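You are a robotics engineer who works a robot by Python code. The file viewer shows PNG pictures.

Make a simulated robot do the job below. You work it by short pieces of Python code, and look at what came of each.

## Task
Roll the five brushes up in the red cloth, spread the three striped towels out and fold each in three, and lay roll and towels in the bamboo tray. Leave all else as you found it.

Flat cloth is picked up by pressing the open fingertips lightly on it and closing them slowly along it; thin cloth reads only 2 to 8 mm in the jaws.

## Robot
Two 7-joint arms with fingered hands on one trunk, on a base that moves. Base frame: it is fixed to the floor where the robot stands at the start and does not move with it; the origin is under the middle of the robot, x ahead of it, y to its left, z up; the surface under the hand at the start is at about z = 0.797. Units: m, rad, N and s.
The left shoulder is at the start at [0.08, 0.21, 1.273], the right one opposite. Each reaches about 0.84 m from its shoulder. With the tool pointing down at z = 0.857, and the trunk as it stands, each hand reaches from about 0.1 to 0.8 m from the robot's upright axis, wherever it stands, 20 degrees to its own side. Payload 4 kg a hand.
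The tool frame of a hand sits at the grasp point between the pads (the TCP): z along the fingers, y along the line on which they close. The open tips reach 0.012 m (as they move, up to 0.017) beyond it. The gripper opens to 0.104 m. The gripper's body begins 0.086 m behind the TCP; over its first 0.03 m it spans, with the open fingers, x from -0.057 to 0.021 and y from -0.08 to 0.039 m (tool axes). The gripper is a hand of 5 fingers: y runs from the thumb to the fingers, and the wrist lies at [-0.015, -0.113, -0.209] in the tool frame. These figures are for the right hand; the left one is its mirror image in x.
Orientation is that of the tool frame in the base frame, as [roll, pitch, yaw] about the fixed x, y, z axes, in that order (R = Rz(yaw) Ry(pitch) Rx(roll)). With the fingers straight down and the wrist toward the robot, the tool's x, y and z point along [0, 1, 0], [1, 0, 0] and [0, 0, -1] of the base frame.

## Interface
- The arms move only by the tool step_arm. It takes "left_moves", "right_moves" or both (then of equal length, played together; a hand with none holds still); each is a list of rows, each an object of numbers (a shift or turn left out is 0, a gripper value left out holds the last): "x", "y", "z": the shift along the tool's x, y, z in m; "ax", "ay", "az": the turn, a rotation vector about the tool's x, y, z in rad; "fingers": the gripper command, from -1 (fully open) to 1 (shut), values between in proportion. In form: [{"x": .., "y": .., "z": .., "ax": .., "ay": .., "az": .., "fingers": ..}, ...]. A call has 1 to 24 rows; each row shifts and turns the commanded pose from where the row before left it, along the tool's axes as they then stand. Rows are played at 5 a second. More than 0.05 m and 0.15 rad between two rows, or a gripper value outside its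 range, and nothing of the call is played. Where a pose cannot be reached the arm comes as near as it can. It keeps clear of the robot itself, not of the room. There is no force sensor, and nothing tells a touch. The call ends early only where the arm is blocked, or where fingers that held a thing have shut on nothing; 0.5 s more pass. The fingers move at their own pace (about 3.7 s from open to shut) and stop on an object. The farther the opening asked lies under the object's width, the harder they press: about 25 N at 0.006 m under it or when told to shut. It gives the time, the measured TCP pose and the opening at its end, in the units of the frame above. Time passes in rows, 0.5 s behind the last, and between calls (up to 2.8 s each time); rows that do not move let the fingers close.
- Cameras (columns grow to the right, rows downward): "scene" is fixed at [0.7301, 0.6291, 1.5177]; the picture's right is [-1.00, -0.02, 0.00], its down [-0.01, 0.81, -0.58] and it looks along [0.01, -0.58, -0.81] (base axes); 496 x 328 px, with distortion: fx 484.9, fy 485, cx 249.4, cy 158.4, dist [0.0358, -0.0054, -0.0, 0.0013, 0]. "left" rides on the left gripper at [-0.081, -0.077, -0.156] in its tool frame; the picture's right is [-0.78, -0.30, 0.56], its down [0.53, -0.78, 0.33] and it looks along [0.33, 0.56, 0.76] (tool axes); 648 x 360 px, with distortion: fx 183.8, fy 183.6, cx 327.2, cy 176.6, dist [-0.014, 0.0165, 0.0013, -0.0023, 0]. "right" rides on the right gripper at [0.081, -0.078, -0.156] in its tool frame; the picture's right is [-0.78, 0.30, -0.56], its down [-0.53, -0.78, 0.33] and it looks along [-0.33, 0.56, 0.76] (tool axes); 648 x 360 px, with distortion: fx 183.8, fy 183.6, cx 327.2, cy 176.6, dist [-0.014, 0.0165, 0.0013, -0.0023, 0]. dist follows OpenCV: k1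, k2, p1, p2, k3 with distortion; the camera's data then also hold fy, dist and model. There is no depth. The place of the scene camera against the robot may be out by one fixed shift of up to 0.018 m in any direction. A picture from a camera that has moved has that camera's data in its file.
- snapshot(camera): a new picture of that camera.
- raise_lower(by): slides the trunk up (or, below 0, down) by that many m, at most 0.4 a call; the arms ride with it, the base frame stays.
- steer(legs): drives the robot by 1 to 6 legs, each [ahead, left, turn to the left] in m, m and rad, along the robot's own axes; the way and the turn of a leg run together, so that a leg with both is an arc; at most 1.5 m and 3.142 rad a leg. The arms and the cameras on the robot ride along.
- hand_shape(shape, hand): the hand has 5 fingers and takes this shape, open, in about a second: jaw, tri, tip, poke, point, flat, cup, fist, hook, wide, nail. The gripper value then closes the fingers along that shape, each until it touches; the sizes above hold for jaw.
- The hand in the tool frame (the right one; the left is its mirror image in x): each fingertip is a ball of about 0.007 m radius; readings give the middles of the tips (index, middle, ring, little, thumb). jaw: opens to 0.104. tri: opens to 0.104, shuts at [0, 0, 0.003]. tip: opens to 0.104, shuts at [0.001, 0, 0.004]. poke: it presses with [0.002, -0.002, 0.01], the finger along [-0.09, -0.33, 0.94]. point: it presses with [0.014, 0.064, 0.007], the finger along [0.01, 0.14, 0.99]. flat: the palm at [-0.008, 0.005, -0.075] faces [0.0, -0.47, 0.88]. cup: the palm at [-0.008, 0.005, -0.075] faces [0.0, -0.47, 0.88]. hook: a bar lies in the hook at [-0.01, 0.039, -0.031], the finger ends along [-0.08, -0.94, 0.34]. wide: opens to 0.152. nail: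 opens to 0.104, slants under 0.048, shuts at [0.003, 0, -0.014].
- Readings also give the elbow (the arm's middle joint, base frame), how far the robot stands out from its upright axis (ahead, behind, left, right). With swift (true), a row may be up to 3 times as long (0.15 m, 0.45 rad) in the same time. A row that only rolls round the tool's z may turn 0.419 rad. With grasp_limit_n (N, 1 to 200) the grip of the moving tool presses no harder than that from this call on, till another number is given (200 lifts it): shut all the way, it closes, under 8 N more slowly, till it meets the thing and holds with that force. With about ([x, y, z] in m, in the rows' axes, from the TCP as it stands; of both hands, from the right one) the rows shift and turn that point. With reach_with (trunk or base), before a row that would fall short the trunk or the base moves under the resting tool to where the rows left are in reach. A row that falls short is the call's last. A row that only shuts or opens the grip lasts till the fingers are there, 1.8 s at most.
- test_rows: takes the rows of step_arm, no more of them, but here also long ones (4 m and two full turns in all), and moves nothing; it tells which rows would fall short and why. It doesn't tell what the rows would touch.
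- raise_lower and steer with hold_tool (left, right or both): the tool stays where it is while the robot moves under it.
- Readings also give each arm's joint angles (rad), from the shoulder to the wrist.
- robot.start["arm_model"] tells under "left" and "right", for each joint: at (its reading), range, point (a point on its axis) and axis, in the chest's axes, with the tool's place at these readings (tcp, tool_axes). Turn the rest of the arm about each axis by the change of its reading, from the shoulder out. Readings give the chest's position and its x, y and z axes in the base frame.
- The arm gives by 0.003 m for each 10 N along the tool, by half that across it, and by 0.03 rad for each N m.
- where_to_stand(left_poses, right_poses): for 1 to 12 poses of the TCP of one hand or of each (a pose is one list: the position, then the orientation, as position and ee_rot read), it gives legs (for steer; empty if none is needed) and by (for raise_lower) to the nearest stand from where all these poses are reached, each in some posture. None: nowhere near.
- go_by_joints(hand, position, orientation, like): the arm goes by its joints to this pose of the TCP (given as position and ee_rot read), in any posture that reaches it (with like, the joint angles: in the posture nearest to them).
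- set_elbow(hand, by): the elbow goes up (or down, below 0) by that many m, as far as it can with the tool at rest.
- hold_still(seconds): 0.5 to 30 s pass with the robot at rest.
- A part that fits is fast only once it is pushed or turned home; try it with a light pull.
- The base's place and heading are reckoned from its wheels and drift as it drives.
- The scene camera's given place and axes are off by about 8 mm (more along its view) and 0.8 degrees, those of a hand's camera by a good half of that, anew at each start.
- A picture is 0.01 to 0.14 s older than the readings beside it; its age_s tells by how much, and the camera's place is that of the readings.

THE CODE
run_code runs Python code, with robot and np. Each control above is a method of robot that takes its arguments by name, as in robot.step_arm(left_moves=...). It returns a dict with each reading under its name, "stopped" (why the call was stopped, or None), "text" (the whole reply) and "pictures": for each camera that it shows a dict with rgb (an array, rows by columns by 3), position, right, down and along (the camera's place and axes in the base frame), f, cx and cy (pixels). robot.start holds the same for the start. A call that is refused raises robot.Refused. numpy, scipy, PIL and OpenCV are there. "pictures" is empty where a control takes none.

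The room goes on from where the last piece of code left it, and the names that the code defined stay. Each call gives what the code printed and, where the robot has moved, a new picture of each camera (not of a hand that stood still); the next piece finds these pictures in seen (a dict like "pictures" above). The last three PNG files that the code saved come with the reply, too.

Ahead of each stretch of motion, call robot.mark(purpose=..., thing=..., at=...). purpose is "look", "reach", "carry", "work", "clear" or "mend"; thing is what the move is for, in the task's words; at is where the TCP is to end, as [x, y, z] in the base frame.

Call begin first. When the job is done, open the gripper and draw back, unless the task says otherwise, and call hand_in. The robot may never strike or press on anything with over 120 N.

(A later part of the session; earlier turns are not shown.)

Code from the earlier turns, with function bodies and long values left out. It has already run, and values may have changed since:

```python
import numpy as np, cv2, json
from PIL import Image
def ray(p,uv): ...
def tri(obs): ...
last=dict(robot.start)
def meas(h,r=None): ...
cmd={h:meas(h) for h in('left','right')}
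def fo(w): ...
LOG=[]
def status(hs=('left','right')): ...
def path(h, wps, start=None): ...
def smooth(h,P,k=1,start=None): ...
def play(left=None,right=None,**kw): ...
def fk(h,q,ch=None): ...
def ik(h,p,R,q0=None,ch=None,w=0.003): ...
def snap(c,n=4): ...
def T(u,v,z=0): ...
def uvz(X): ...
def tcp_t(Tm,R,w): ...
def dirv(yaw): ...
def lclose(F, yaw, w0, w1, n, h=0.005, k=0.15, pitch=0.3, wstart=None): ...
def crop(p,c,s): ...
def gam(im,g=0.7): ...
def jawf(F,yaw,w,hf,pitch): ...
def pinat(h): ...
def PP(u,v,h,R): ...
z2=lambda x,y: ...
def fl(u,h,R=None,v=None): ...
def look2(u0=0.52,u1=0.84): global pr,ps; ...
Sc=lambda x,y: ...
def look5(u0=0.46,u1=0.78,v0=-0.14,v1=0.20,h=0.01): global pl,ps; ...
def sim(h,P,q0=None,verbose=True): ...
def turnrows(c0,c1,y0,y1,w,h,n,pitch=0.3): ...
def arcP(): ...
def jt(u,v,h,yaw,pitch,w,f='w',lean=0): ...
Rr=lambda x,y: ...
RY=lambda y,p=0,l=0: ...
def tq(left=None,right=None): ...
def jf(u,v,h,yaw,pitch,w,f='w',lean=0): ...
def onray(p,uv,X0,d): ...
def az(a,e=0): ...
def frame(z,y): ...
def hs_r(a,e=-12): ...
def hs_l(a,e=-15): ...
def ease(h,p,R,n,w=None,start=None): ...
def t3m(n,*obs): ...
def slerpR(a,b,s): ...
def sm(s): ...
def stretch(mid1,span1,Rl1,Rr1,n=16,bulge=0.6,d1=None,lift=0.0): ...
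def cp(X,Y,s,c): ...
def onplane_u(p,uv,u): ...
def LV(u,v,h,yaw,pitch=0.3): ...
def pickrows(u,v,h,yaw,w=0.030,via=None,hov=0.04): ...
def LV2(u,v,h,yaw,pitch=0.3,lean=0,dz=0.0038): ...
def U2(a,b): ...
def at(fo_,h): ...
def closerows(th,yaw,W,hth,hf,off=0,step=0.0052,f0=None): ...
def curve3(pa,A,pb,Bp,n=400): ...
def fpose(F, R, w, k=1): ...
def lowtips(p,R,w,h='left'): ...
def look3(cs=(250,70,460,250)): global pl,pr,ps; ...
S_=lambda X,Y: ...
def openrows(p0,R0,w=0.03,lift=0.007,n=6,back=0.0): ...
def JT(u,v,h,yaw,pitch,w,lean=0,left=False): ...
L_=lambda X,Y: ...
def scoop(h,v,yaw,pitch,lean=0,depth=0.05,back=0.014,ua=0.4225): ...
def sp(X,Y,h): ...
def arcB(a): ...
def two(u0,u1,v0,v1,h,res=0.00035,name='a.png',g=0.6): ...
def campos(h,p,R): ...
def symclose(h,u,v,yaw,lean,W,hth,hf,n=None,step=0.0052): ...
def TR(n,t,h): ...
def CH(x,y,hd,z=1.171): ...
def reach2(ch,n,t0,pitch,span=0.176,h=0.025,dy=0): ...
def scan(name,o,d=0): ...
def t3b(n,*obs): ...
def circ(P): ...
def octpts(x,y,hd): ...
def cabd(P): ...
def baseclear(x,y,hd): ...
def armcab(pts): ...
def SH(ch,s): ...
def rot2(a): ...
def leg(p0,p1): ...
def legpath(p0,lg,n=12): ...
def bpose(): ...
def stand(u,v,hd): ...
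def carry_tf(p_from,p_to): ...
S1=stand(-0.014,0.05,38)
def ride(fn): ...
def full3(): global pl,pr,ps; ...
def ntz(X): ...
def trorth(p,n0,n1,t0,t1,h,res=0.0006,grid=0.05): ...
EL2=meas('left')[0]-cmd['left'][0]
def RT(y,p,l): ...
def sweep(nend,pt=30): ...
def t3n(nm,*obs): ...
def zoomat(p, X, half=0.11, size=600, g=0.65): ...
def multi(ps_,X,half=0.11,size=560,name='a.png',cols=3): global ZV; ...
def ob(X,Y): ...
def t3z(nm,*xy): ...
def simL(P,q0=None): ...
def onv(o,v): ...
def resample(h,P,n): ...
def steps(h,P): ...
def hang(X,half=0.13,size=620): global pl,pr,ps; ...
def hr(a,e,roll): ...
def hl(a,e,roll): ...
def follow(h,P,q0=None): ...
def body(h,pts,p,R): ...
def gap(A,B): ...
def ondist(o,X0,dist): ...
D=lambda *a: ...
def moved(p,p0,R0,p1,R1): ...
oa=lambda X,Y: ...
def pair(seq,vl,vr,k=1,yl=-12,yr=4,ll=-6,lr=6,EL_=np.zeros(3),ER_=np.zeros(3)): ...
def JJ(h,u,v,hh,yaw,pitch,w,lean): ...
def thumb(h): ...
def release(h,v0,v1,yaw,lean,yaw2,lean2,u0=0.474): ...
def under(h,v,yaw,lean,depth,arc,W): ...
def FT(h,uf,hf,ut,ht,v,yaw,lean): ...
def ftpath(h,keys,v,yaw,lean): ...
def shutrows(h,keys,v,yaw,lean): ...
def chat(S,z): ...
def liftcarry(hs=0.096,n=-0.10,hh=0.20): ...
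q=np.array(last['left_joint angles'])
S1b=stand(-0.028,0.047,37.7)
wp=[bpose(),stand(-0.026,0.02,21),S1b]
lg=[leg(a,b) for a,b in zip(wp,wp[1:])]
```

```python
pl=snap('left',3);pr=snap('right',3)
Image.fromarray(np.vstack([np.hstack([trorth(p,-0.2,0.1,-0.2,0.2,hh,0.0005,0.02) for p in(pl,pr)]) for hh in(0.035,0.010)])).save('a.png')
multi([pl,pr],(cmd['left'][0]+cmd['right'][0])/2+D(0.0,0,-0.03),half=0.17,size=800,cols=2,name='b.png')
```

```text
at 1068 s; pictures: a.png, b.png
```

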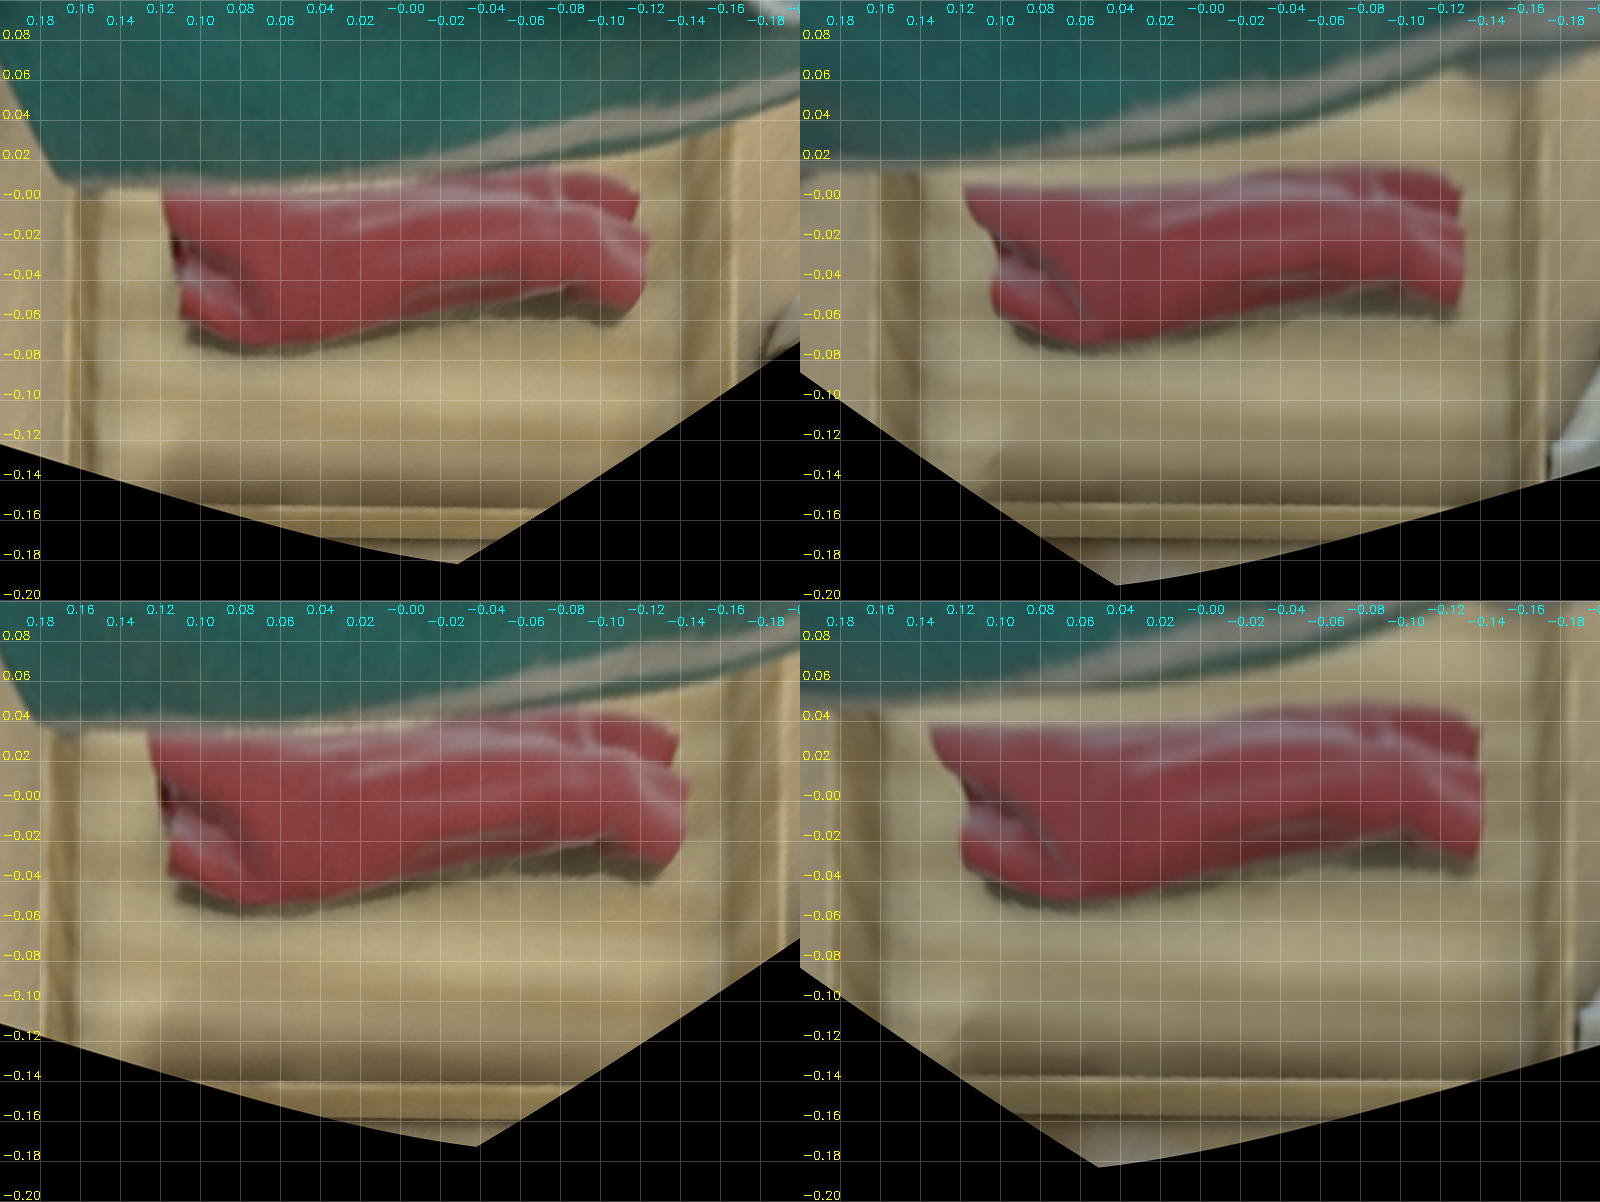

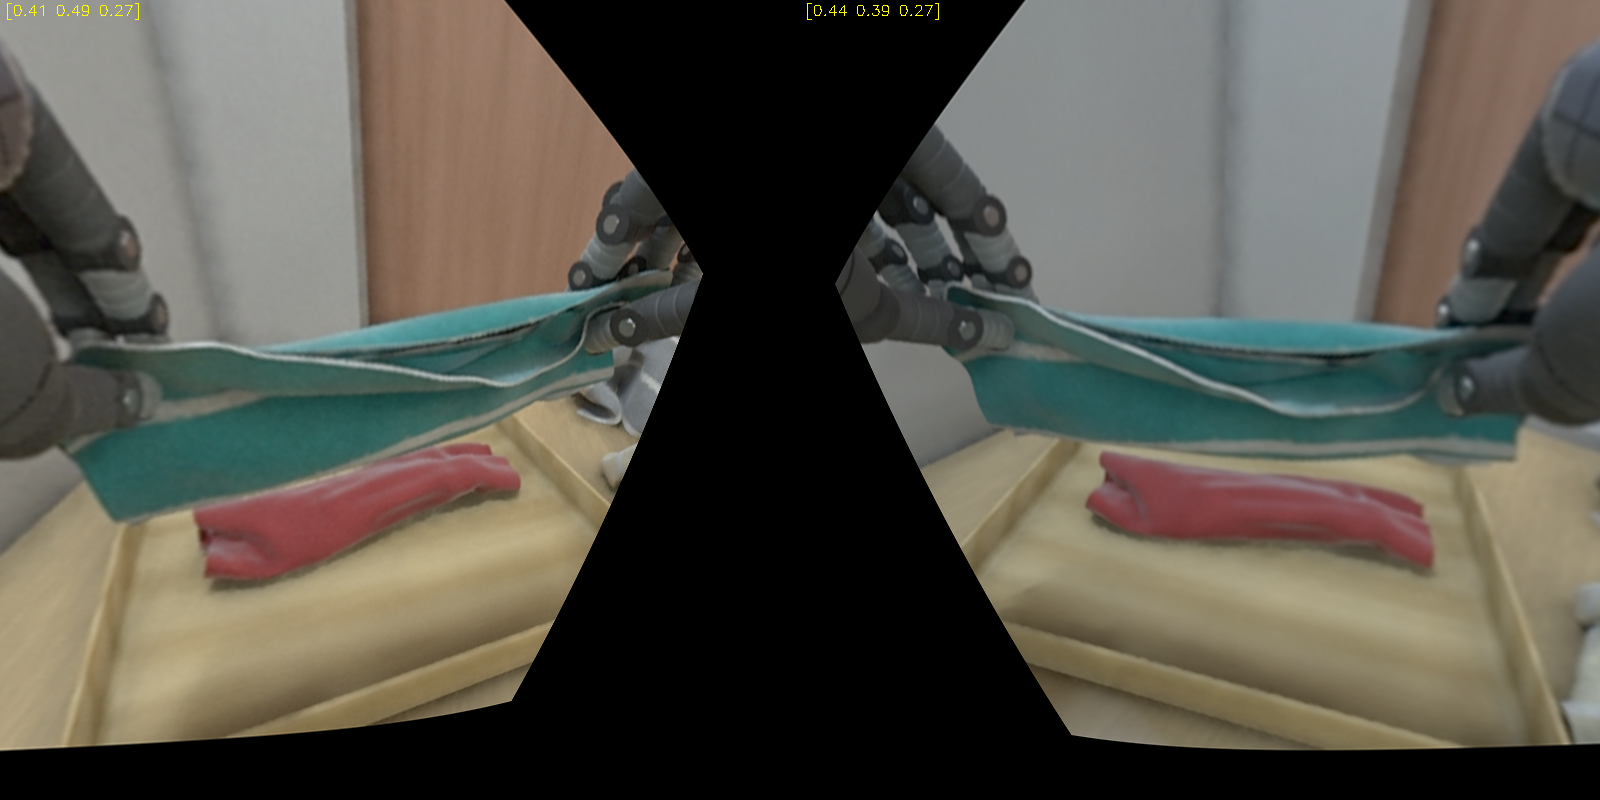

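```python
t3n('fold1 L',ob(115,520),ob(988,421));t3n('fold1 R',ob(613,380),ob(1517,456));t3n('hem bulge',ob(510,385),ob(1300,412))
t3n('fold2 R',ob(672,273),ob(1545,325));t3n('hem L',ob(75,347),ob(950,287))
print(EL2)
```

```text
fold1 L [-0.104  0.123  0.133] [0.9 0.9]
fold1 R [-0.101 -0.126  0.152] [2.4 2.4]
hem bulge [-0.13  -0.039  0.179] [1.1 1.1]
fold2 R [-0.136 -0.103  0.221] [1.4 1.4]
hem L [-0.122  0.107  0.213] [0. 0.]
[-0.0003  0.0044  0.    ]
at 1068 s; pictures: none, as the robot has not moved
```

```python
def toolc(h,X): p,Q=meas(h);return (Q.T@(X-p)).round(4)
X,e=tri([ob(130,400),ob(965,330)]);print('L thumb joint',toolc('left',X),e)
X,e=tri([ob(627,327),ob(1465,387)]);print('R thumb joint',toolc('right',X),e)
# silhouette of the left thumb's underside seen from the right camera, put on the hand's mid-plane x=0
def ontool(h,o,x0=0.0):
    p,Q=meas(h);c,d=ray(*o);d=d[0];a=Q[:,0];t=(x0-(c-p)@a)/(d@a);return toolc(h,c+d*t)
multi([pr,pr],cmd['left'][0]+D(-0.03,-0.02,0.0),half=0.09,size=800,cols=2,name='b.png')
```

```text
L thumb joint [-0.0078 -0.0147 -0.0146] [0.0004, 0.0004]
R thumb joint [ 0.007  -0.0154 -0.0124] [0.0008, 0.0008]
at 1068 s; pictures: b.png
```

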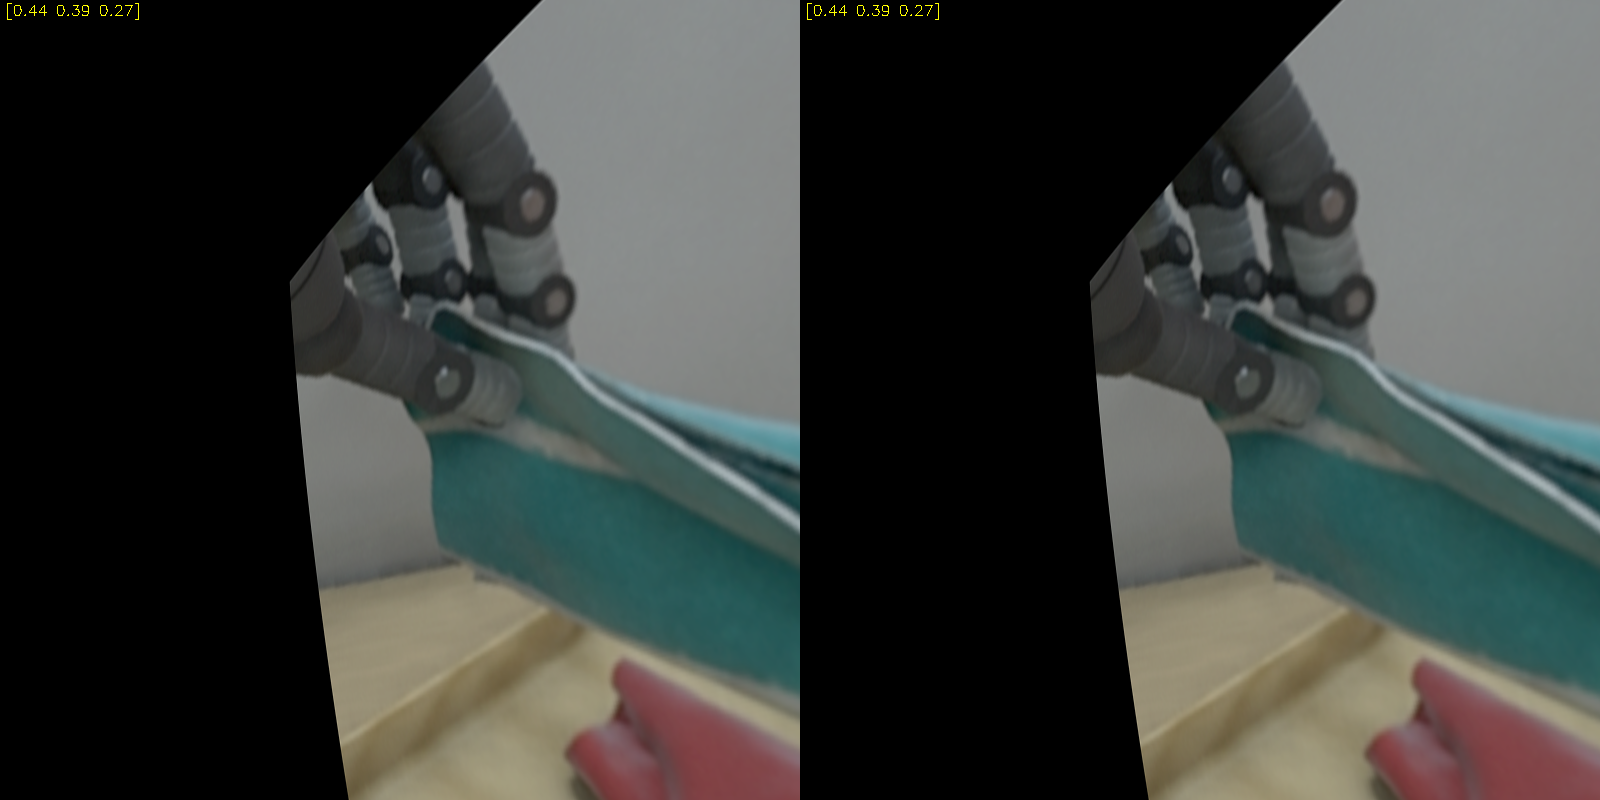

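```python
ride(lambda:robot.raise_lower(by=-0.10));print([ntz(cmd[h][0]).round(3) for h in('left','right')])
def traypath(h,t,keys,k=1):
    y,l=(-6,-6) if h=='left' else (6,4)
    return smooth(h,path(h,[(TR(n,t,hh),RT(y,pt,l),None,r) for n,hh,pt,r in keys]),k)
L=traypath('left',0.096,[(-0.078,0.092,42,2),(-0.071,0.078,42,1),(-0.083,0.067,38,2),(-0.102,0.053,32,2),(-0.116,0.036,26,3)])
R=traypath('right',-0.094,[(-0.074,0.082,42,2),(-0.066,0.063,42,1),(-0.078,0.054,38,2),(-0.096,0.044,32,2),(-0.110,0.034,26,3)])
print(tq(L,R),steps('left',L),steps('right',R));simL(L)
```

```text
stopped None base [-0.03   0.052] 37.9 chest z 1.1732
[array([-0.113,  0.097,  0.101]), array([-0.114, -0.092,  0.101])]
(True, 'every row is in reach') (0.018, 0.052) (0.022, 0.052)
L err 0.0000 cab 0.043 margin 0.69 elbow [0.09 0.37 0.14] [ 0.01  0.75  0.13  0.85  0.52 -0.61 -0.58]
at 1070 s; pictures: scene, right, left
```

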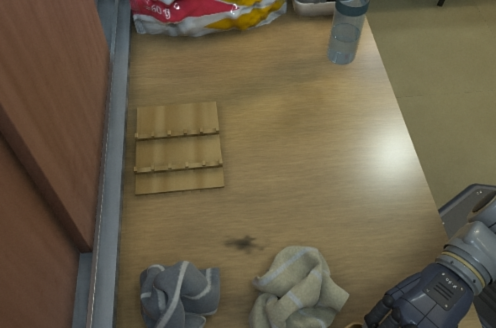

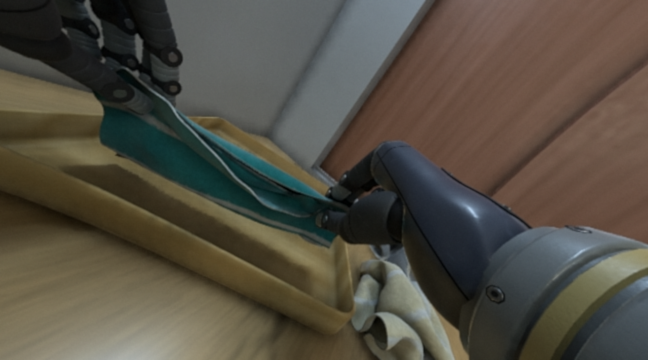

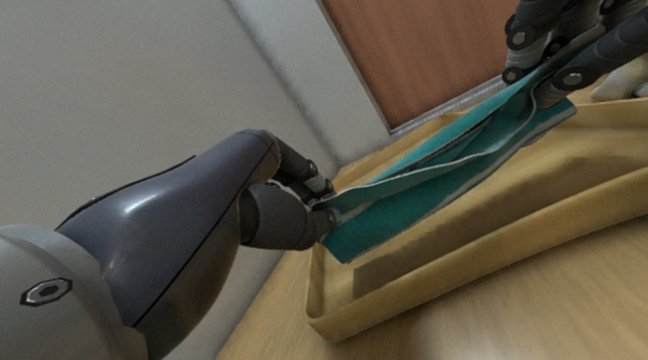

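```python
robot.mark(purpose='carry',thing='teal striped towel',at=L[-1][0].tolist())
play(left=L,right=R);status()
pl=snap('left',3);pr=snap('right',3)
multi([pl,pr],TR(-0.1,0,0.02),half=0.17,size=800,cols=2,name='b.png')
```

```text
left p [0.4526 0.645  0.8296] err mm [-0.2  1.  -3.4] rot [ 0.4 -0.1 -0.1] open 0.0 elbow [0.047, 0.379, 0.94] q [0.03, 0.747, 0.08, 0.857, 0.522, -0.609, -0.553]
right p [0.5641 0.4887 0.8297] err mm [ 0.1 -1.1 -1.3] rot [0.  0.2 0.1] open 0.0 elbow [0.228, 0.12, 0.952] q [-0.515, 0.803, 0.473, 0.819, -0.485, -0.464, 0.246]
t 1073.3 stopped None chest [-0.031, 0.0479, 1.1732]
at 1074 s; pictures: scene, right, left, b.png
```

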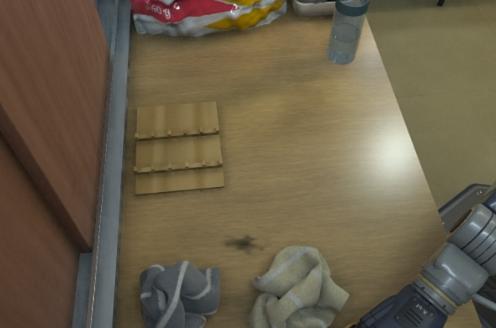

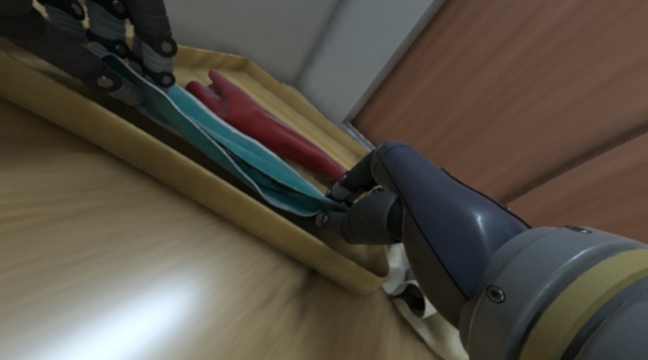

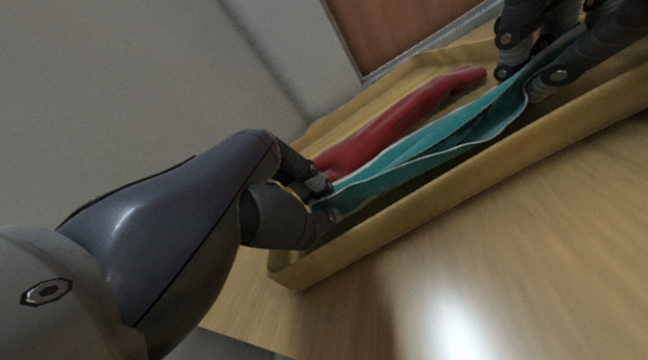

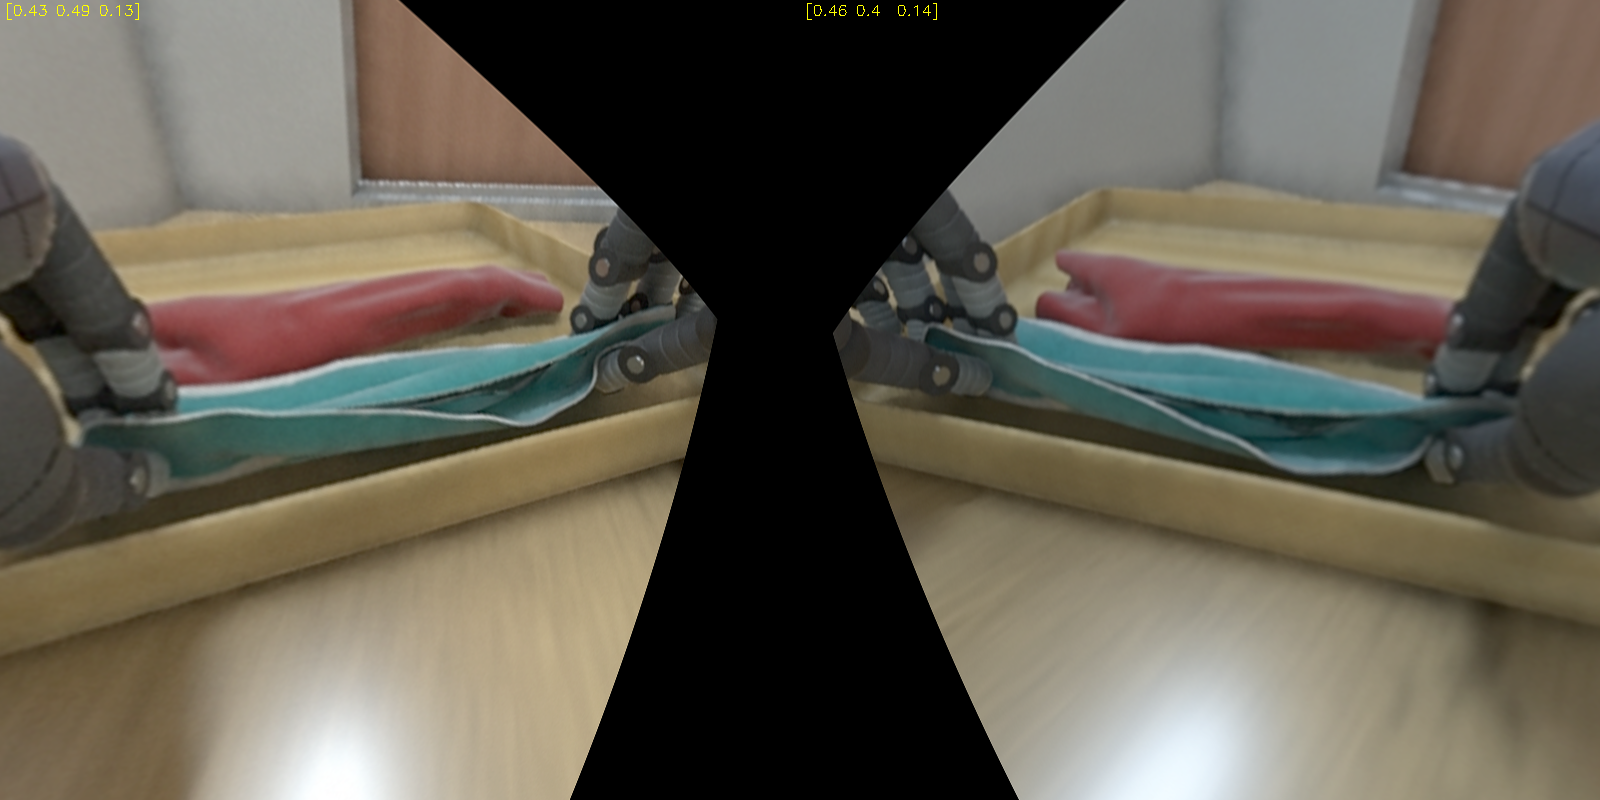

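```python
def JTR(h,n,t,hh,pt,w):
    y,l=(-6,-6) if h=='left' else (6,4);R_=RT(y,pt,l);return (tcp_t(TR(n,t,hh),R_,w),R_)
def trayrel(h,dn,tout,W=0.03,pt=26,up=0.09):
    n0,t0,h0=ntz(cmd[h][0]+cmd[h][1]@np.array([0,-0.0078,0.003]));P=[]
    for w in(0.005,0.011,0.0165):P.append((*JTR(h,n0,t0,h0,pt,w),fo(max(w,0.0125)+0.002)))
    for i in range(1,6):
        s=i/5;w=min(0.0165+0.005*i,W);P.append((*JTR(h,n0+dn*min(1,2*s),t0+(tout-t0)*s,h0+0.001*i,pt,w),fo(w)))
    Q=path(h,[(*JTR(h,n0+dn,tout+0.004*np.sign(tout),h0+0.025,pt,W),None,2),(*JTR(h,n0-0.02,tout*0.9,h0+up,pt-4,W),None,3)],start=P[-1])
    print(h,'thumb',round(n0,3),round(t0,3),round(h0,3));return P+smooth(h,Q,1,start=P[-1])
L=trayrel('left',0.0,0.140);R=trayrel('right',-0.008,-0.142)
print(tq(L,R),steps('left',L),steps('right',R));simL(L)
robot.mark(purpose='clear',thing='teal striped towel',at=L[-1][0].tolist())
play(left=L,right=R);status()
pl=snap('left',3);pr=snap('right',3)
multi([pl,pr],TR(-0.1,0,0.02),half=0.17,size=800,cols=2,name='b.png')
Image.fromarray(np.hstack([trorth(p,-0.2,0.1,-0.2,0.2,0.016,0.0005,0.02) for p in(pl,pr)])).save('a.png')
```

```text
left thumb -0.122 0.096 0.03
right thumb -0.116 -0.094 0.028
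(True, 'every row is in reach') (0.023, 0.023) (0.022, 0.023)
L err 0.0000 cab 0.022 margin 0.71 elbow [0.11 0.4  0.17] [ 0.09  0.88  0.06  1.01  0.4  -0.94 -0.38]
left p [0.4317 0.6656 0.9251] err mm [-0.5  1.4 -3.1] rot [ 0.3  0.3 -0.2] open 0.0303 elbow [0.059, 0.407, 0.965] q [0.091, 0.873, 0.054, 1.016, 0.387, -0.941, -0.374]
right p [0.5776 0.4578 0.9247] err mm [ 0.5 -2.3 -1.5] rot [-0.   0.5  0.3] open 0.0294 elbow [0.246, 0.128, 0.966] q [-0.459, 0.871, 0.403, 1.072, -0.304, -0.85, 0.066]
t 1076.8 stopped None chest [-0.031, 0.0479, 1.1731]
at 1077 s; pictures: scene, right, left, b.png, a.png
```

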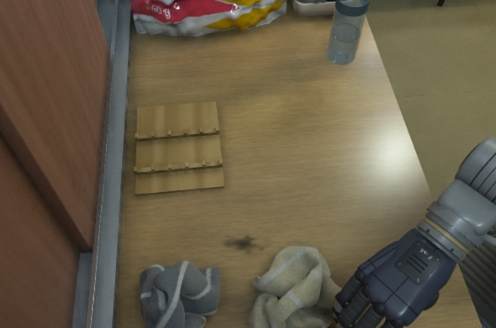

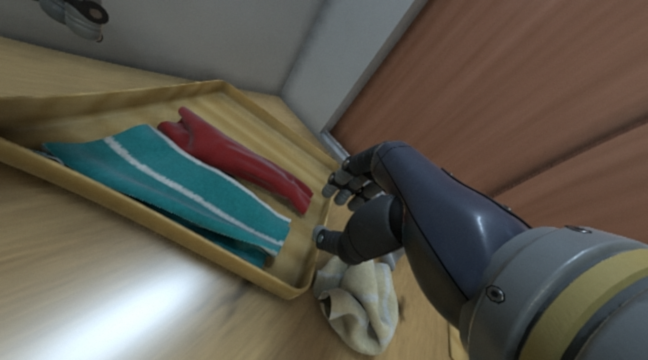

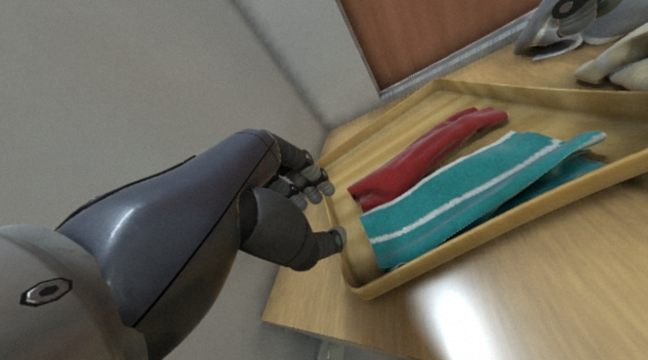

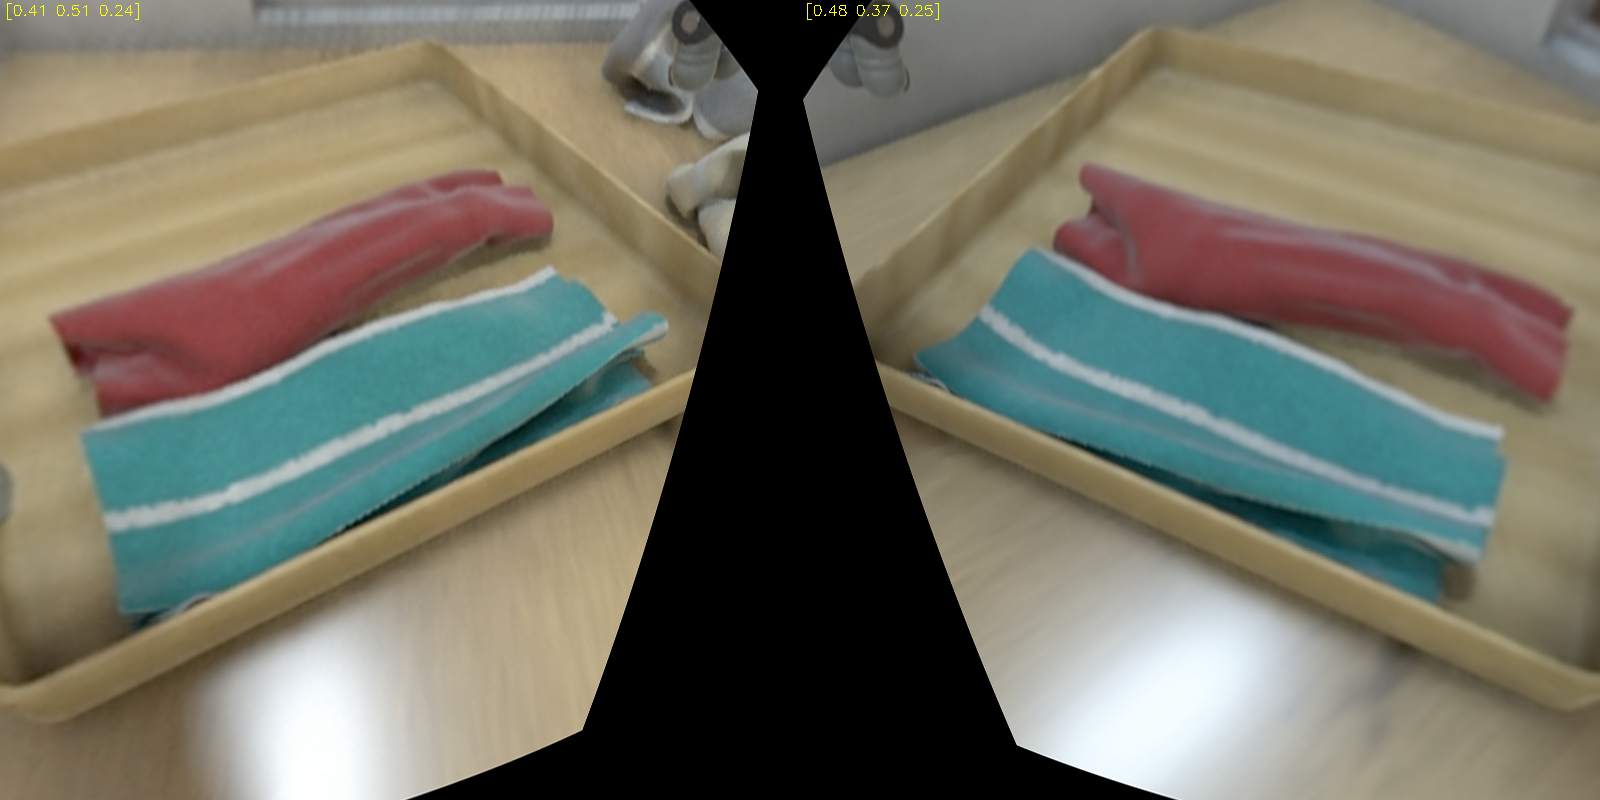

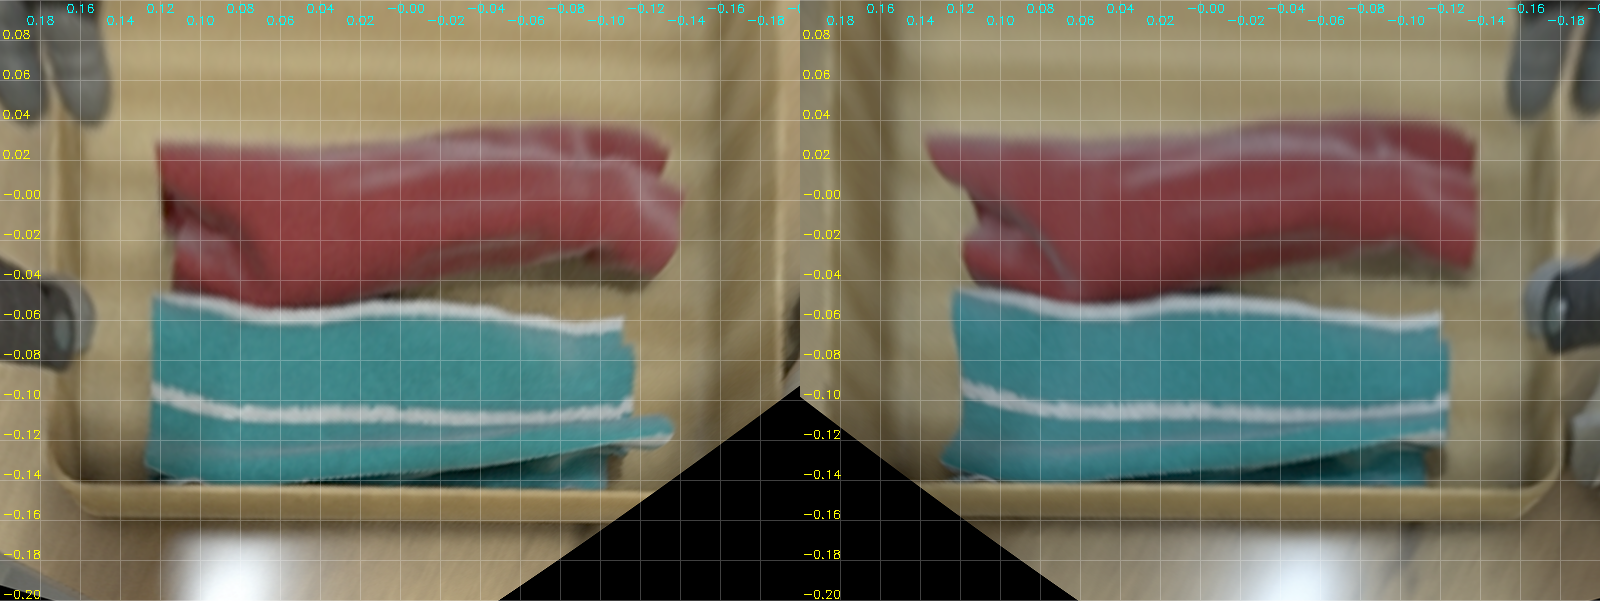

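```python
t3n('fold2 R',ob(668,325),ob(1480,555));t3n('fold2 L',ob(120,612),ob(915,357));t3n('top R',ob(551,268),ob(1501,430));t3n('top L',ob(82,432),ob(1035,250));t3n('stripe R',ob(612,318),ob(1492,518))
multi([pl,pr],TR(-0.125,-0.10,0.02),half=0.06,size=700,cols=2,name='a.png')
ps=snap('scene',3)
multi([ps,pr,pl],T(0.69,0.27,0.03),half=0.12,size=640,cols=3,name='b.png')
```

```text
fold2 R [-0.128 -0.119  0.033] [0.9 0.9]
fold2 L [-0.132  0.128  0.017] [0.3 0.3]
top R [-0.048 -0.122  0.004] [1.2 1.2]
top L [-0.043  0.124  0.011] [0.8 0.8]
stripe R [-0.093 -0.127  0.003] [1.4 1.4]
at 1077 s; pictures: a.png, b.png
```

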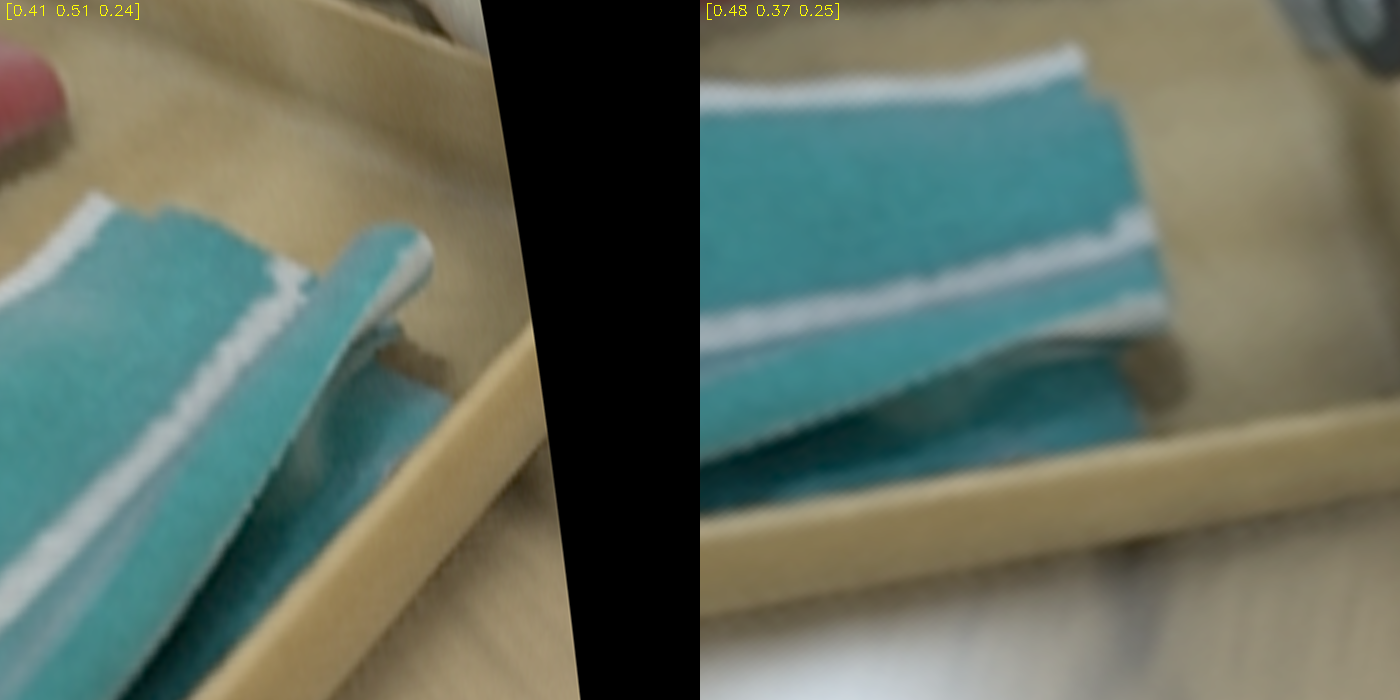

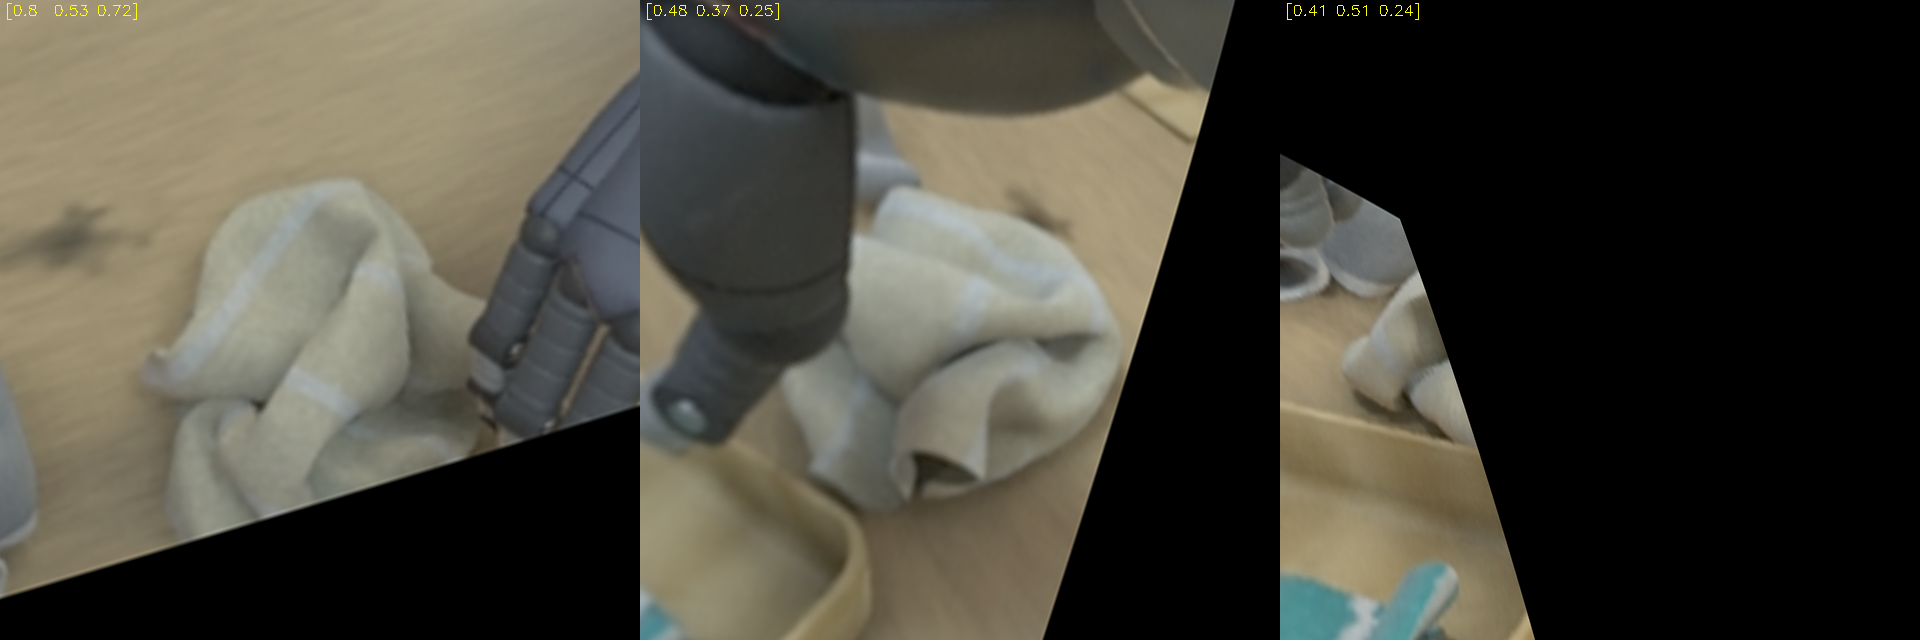

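```python
J=lambda n,t,hh,pt=26:JTR('right',n,t,hh,pt,0.03)
R=path('right',[(*J(-0.098,-0.108,0.05),None,3),(*J(-0.090,-0.106,0.0165),None,3)]);R=smooth('right',R,1)
R+=path('right',[(*J(-0.073,-0.106,0.0165),None,3),(*J(-0.073,-0.106,0.03),None,1)],start=R[-1])
pv=T(0.64,0.255,0.17);Rv=RY(22,24,4)
Q=path('right',[(*J(-0.085,-0.125,0.11),None,3),(pv,Rv,0.06,5)],start=R[-1]);R+=smooth('right',Q,1,start=R[-1])
L=ease('left',TR(-0.26,0.12,0.19),RT(-10,45,-6),12)
print(tq(L,R),steps('left',L),steps('right',R));simL(L);sim('right',R)
```

```text
(True, 'every row is in reach') (0.016, 0.042) (0.034, 0.041)
L err 0.0000 cab -0.016 margin 0.80 elbow [-0.01  0.32  0.09] [ 0.17  0.34  0.12  1.76  0.8  -0.9  -0.63]
err 0.0000 bottle 0.295 margin 0.30 elbow_h 0.14 q [-0.41  0.72  0.47  1.5  -0.31 -1.06  0.03]
at 1077 s; pictures: scene
```

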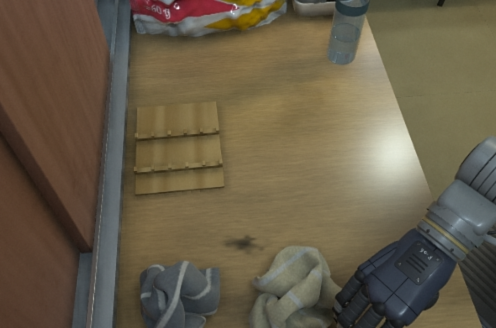

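```python
for tgt in[(-0.18,0.04,0.2,-8,35),(-0.16,0.05,0.2,-6,40),(-0.2,0.02,0.22,-6,40)]:
    L=[(cmd['left'][0],cmd['left'][1],None)]*0+ease('left',TR(*tgt[:3]),RT(tgt[3],tgt[4],-6),18)
    print(tgt,tq(L,R));simL(L);print(min(np.linalg.norm(a[0]-b[0]) for a,b in zip(L,R)))
```

```text
(-0.18, 0.04, 0.2, -8, 35) (True, 'every row is in reach')
L err 0.0000 cab 0.030 margin 0.99 elbow [0.08 0.35 0.12] [-0.05  0.64  0.04  1.51  0.33 -0.93 -0.22]
0.2210944434225413
(-0.16, 0.05, 0.2, -6, 40) (True, 'every row is in reach')
L err 0.0000 cab 0.030 margin 0.99 elbow [0.07 0.35 0.12] [-0.05  0.63  0.05  1.45  0.35 -0.77 -0.26]
0.22157788867525954
(-0.2, 0.02, 0.22, -6, 40) (True, 'every row is in reach')
L err 0.0000 cab 0.030 margin 0.92 elbow [0.06 0.33 0.11] [-0.11  0.56  0.03  1.64  0.22 -0.87 -0.12]
0.22090607201861293
at 1077 s; pictures: scene
```

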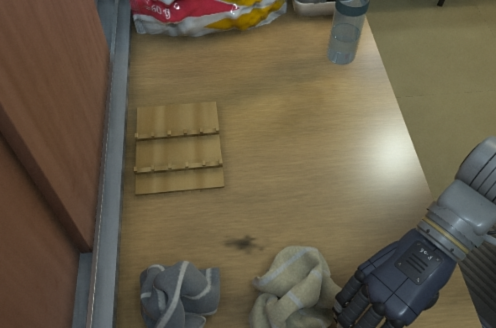

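```python
L=ease('left',TR(-0.18,0.04,0.2),RT(-8,35,-6),18)
robot.mark(purpose='work',thing='teal striped towel',at=R[8][0].tolist())
play(left=L[:10],right=R[:10]);status(('right',))
robot.mark(purpose='reach',thing='beige striped towel',at=R[-1][0].tolist())
play(left=L[10:],right=R[10:]);status()
ps=snap('scene',3);pl=snap('left',3);pr=snap('right',3)
multi([pl,pr],TR(-0.1,0,0.02),half=0.17,size=700,cols=2,name='a.png')
multi([ps,pr,pl],T(0.69,0.27,0.03),half=0.11,size=640,cols=3,name='b.png')
```

```text
right p [0.6171 0.5119 0.8384] err mm [ 0.9 -0.8 -1.3] rot [-0.2  0.4  0.1] open 0.0309 elbow [0.282, 0.142, 1.002] q [-0.351, 1.025, 0.41, 0.429, -0.576, -0.326, 0.325]
t 1079.3 stopped None chest [-0.031, 0.0478, 1.1732]
left p [0.4323 0.5631 0.9943] err mm [ 1.3  1.3 -2.7] rot [0.5 0.  0. ] open 0.0303 elbow [0.034, 0.354, 0.922] q [-0.045, 0.644, 0.033, 1.504, 0.323, -0.935, -0.216]
right p [0.6079 0.3228 0.9643] err mm [ 0.9 -3.  -2.7] rot [-0.1  0.2  0.1] open 0.0579 elbow [0.237, 0.092, 0.934] q [-0.412, 0.705, 0.476, 1.511, -0.298, -1.061, 0.019]
t 1081.5 stopped None chest [-0.0309, 0.0475, 1.1738]
at 1082 s; pictures: scene, right, left, a.png, b.png
```

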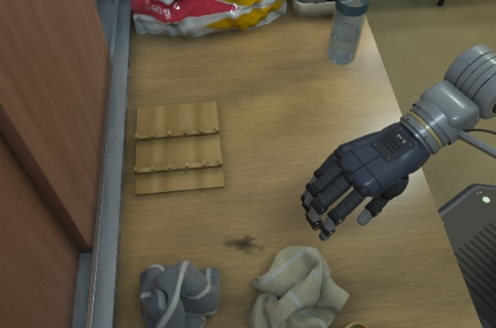

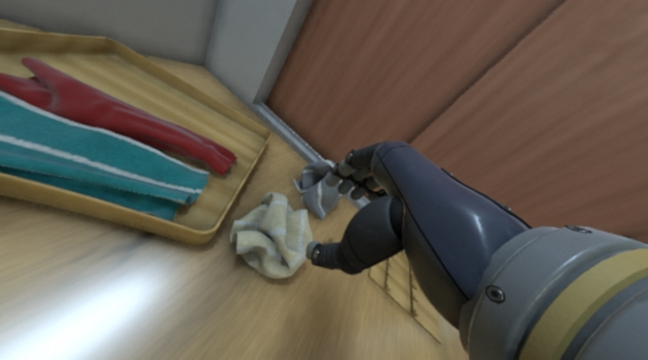

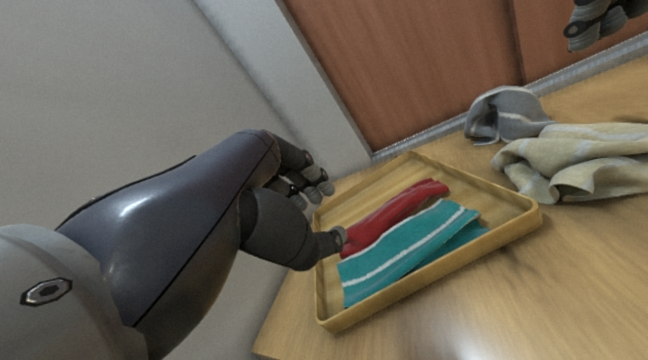

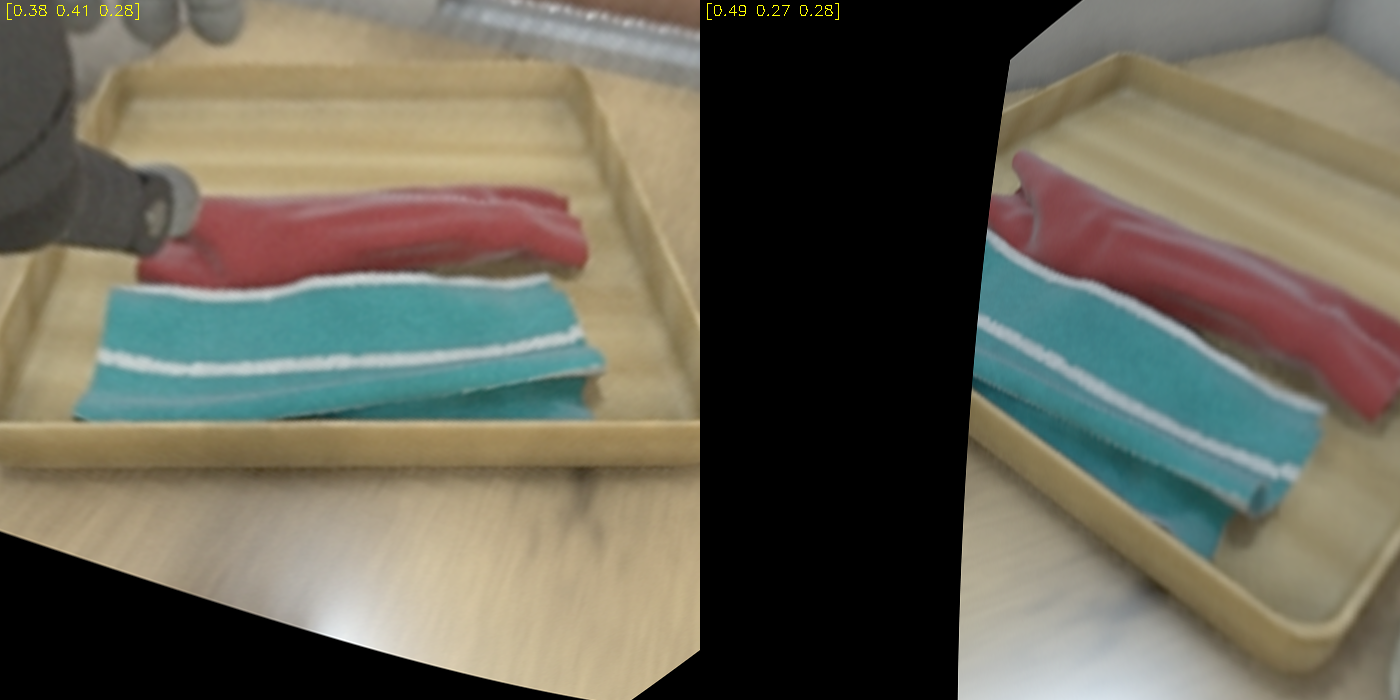

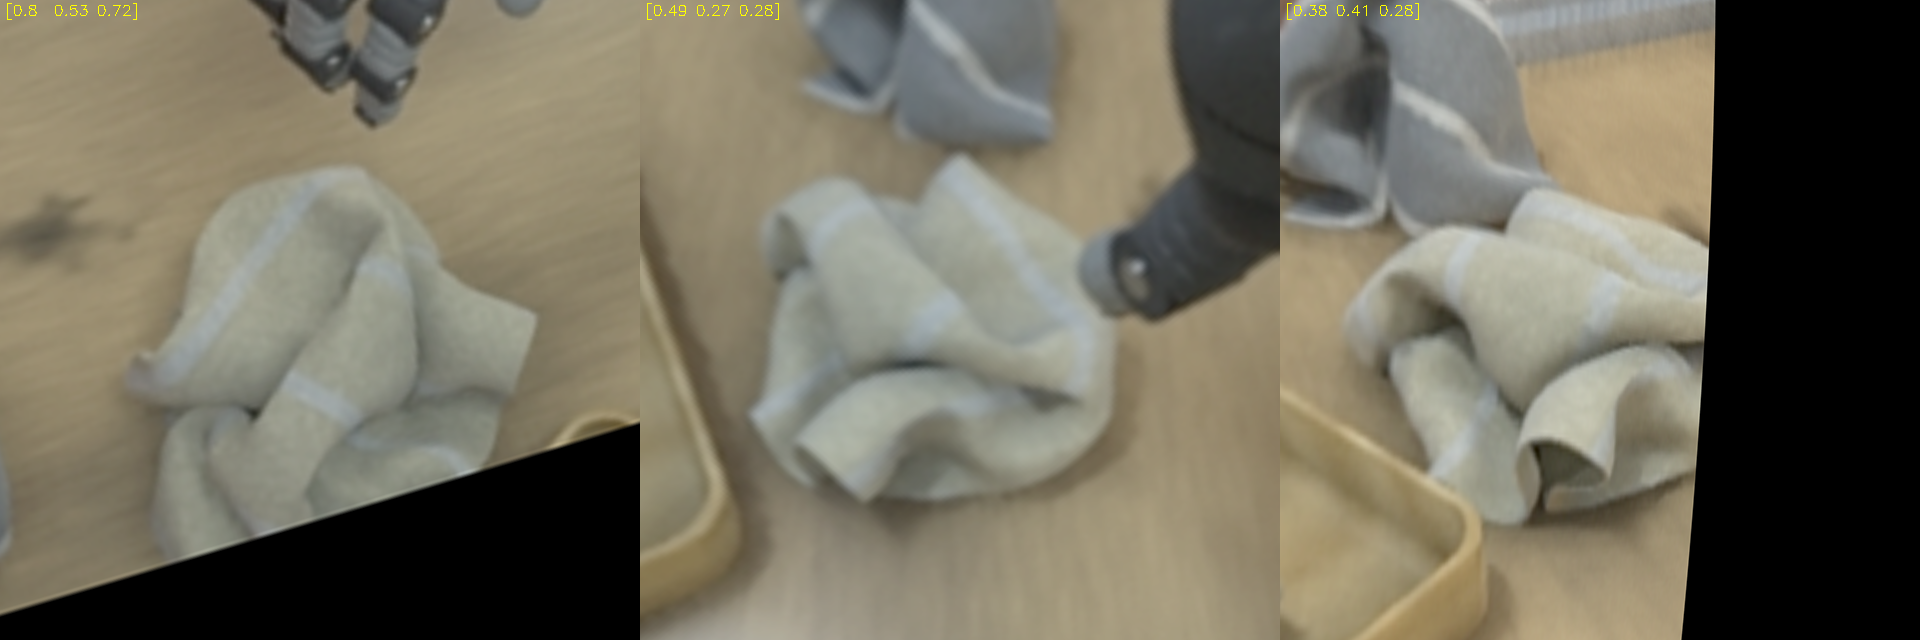

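```python
C=t3z('corner',(537,315),(865,498),(1607,483));t3z('arch top',(515,390),(800,440),(1535,440))
pl=snap('left',8);pr=snap('right',8);ps=snap('scene',8)
prevR=LOG[-4][1].get('right') if len(LOG)>4 else None
multi([ps,pr,pl],C+D(0.012,0.005,-0.005),half=0.05,size=640,cols=3,name='b.png')
```

```text
corner [0.621 0.297 0.027] [1.5 2.1 2.3]
arch top [0.639 0.317 0.033] [2.6 0.7 3.2]
at 1082 s; pictures: b.png
```

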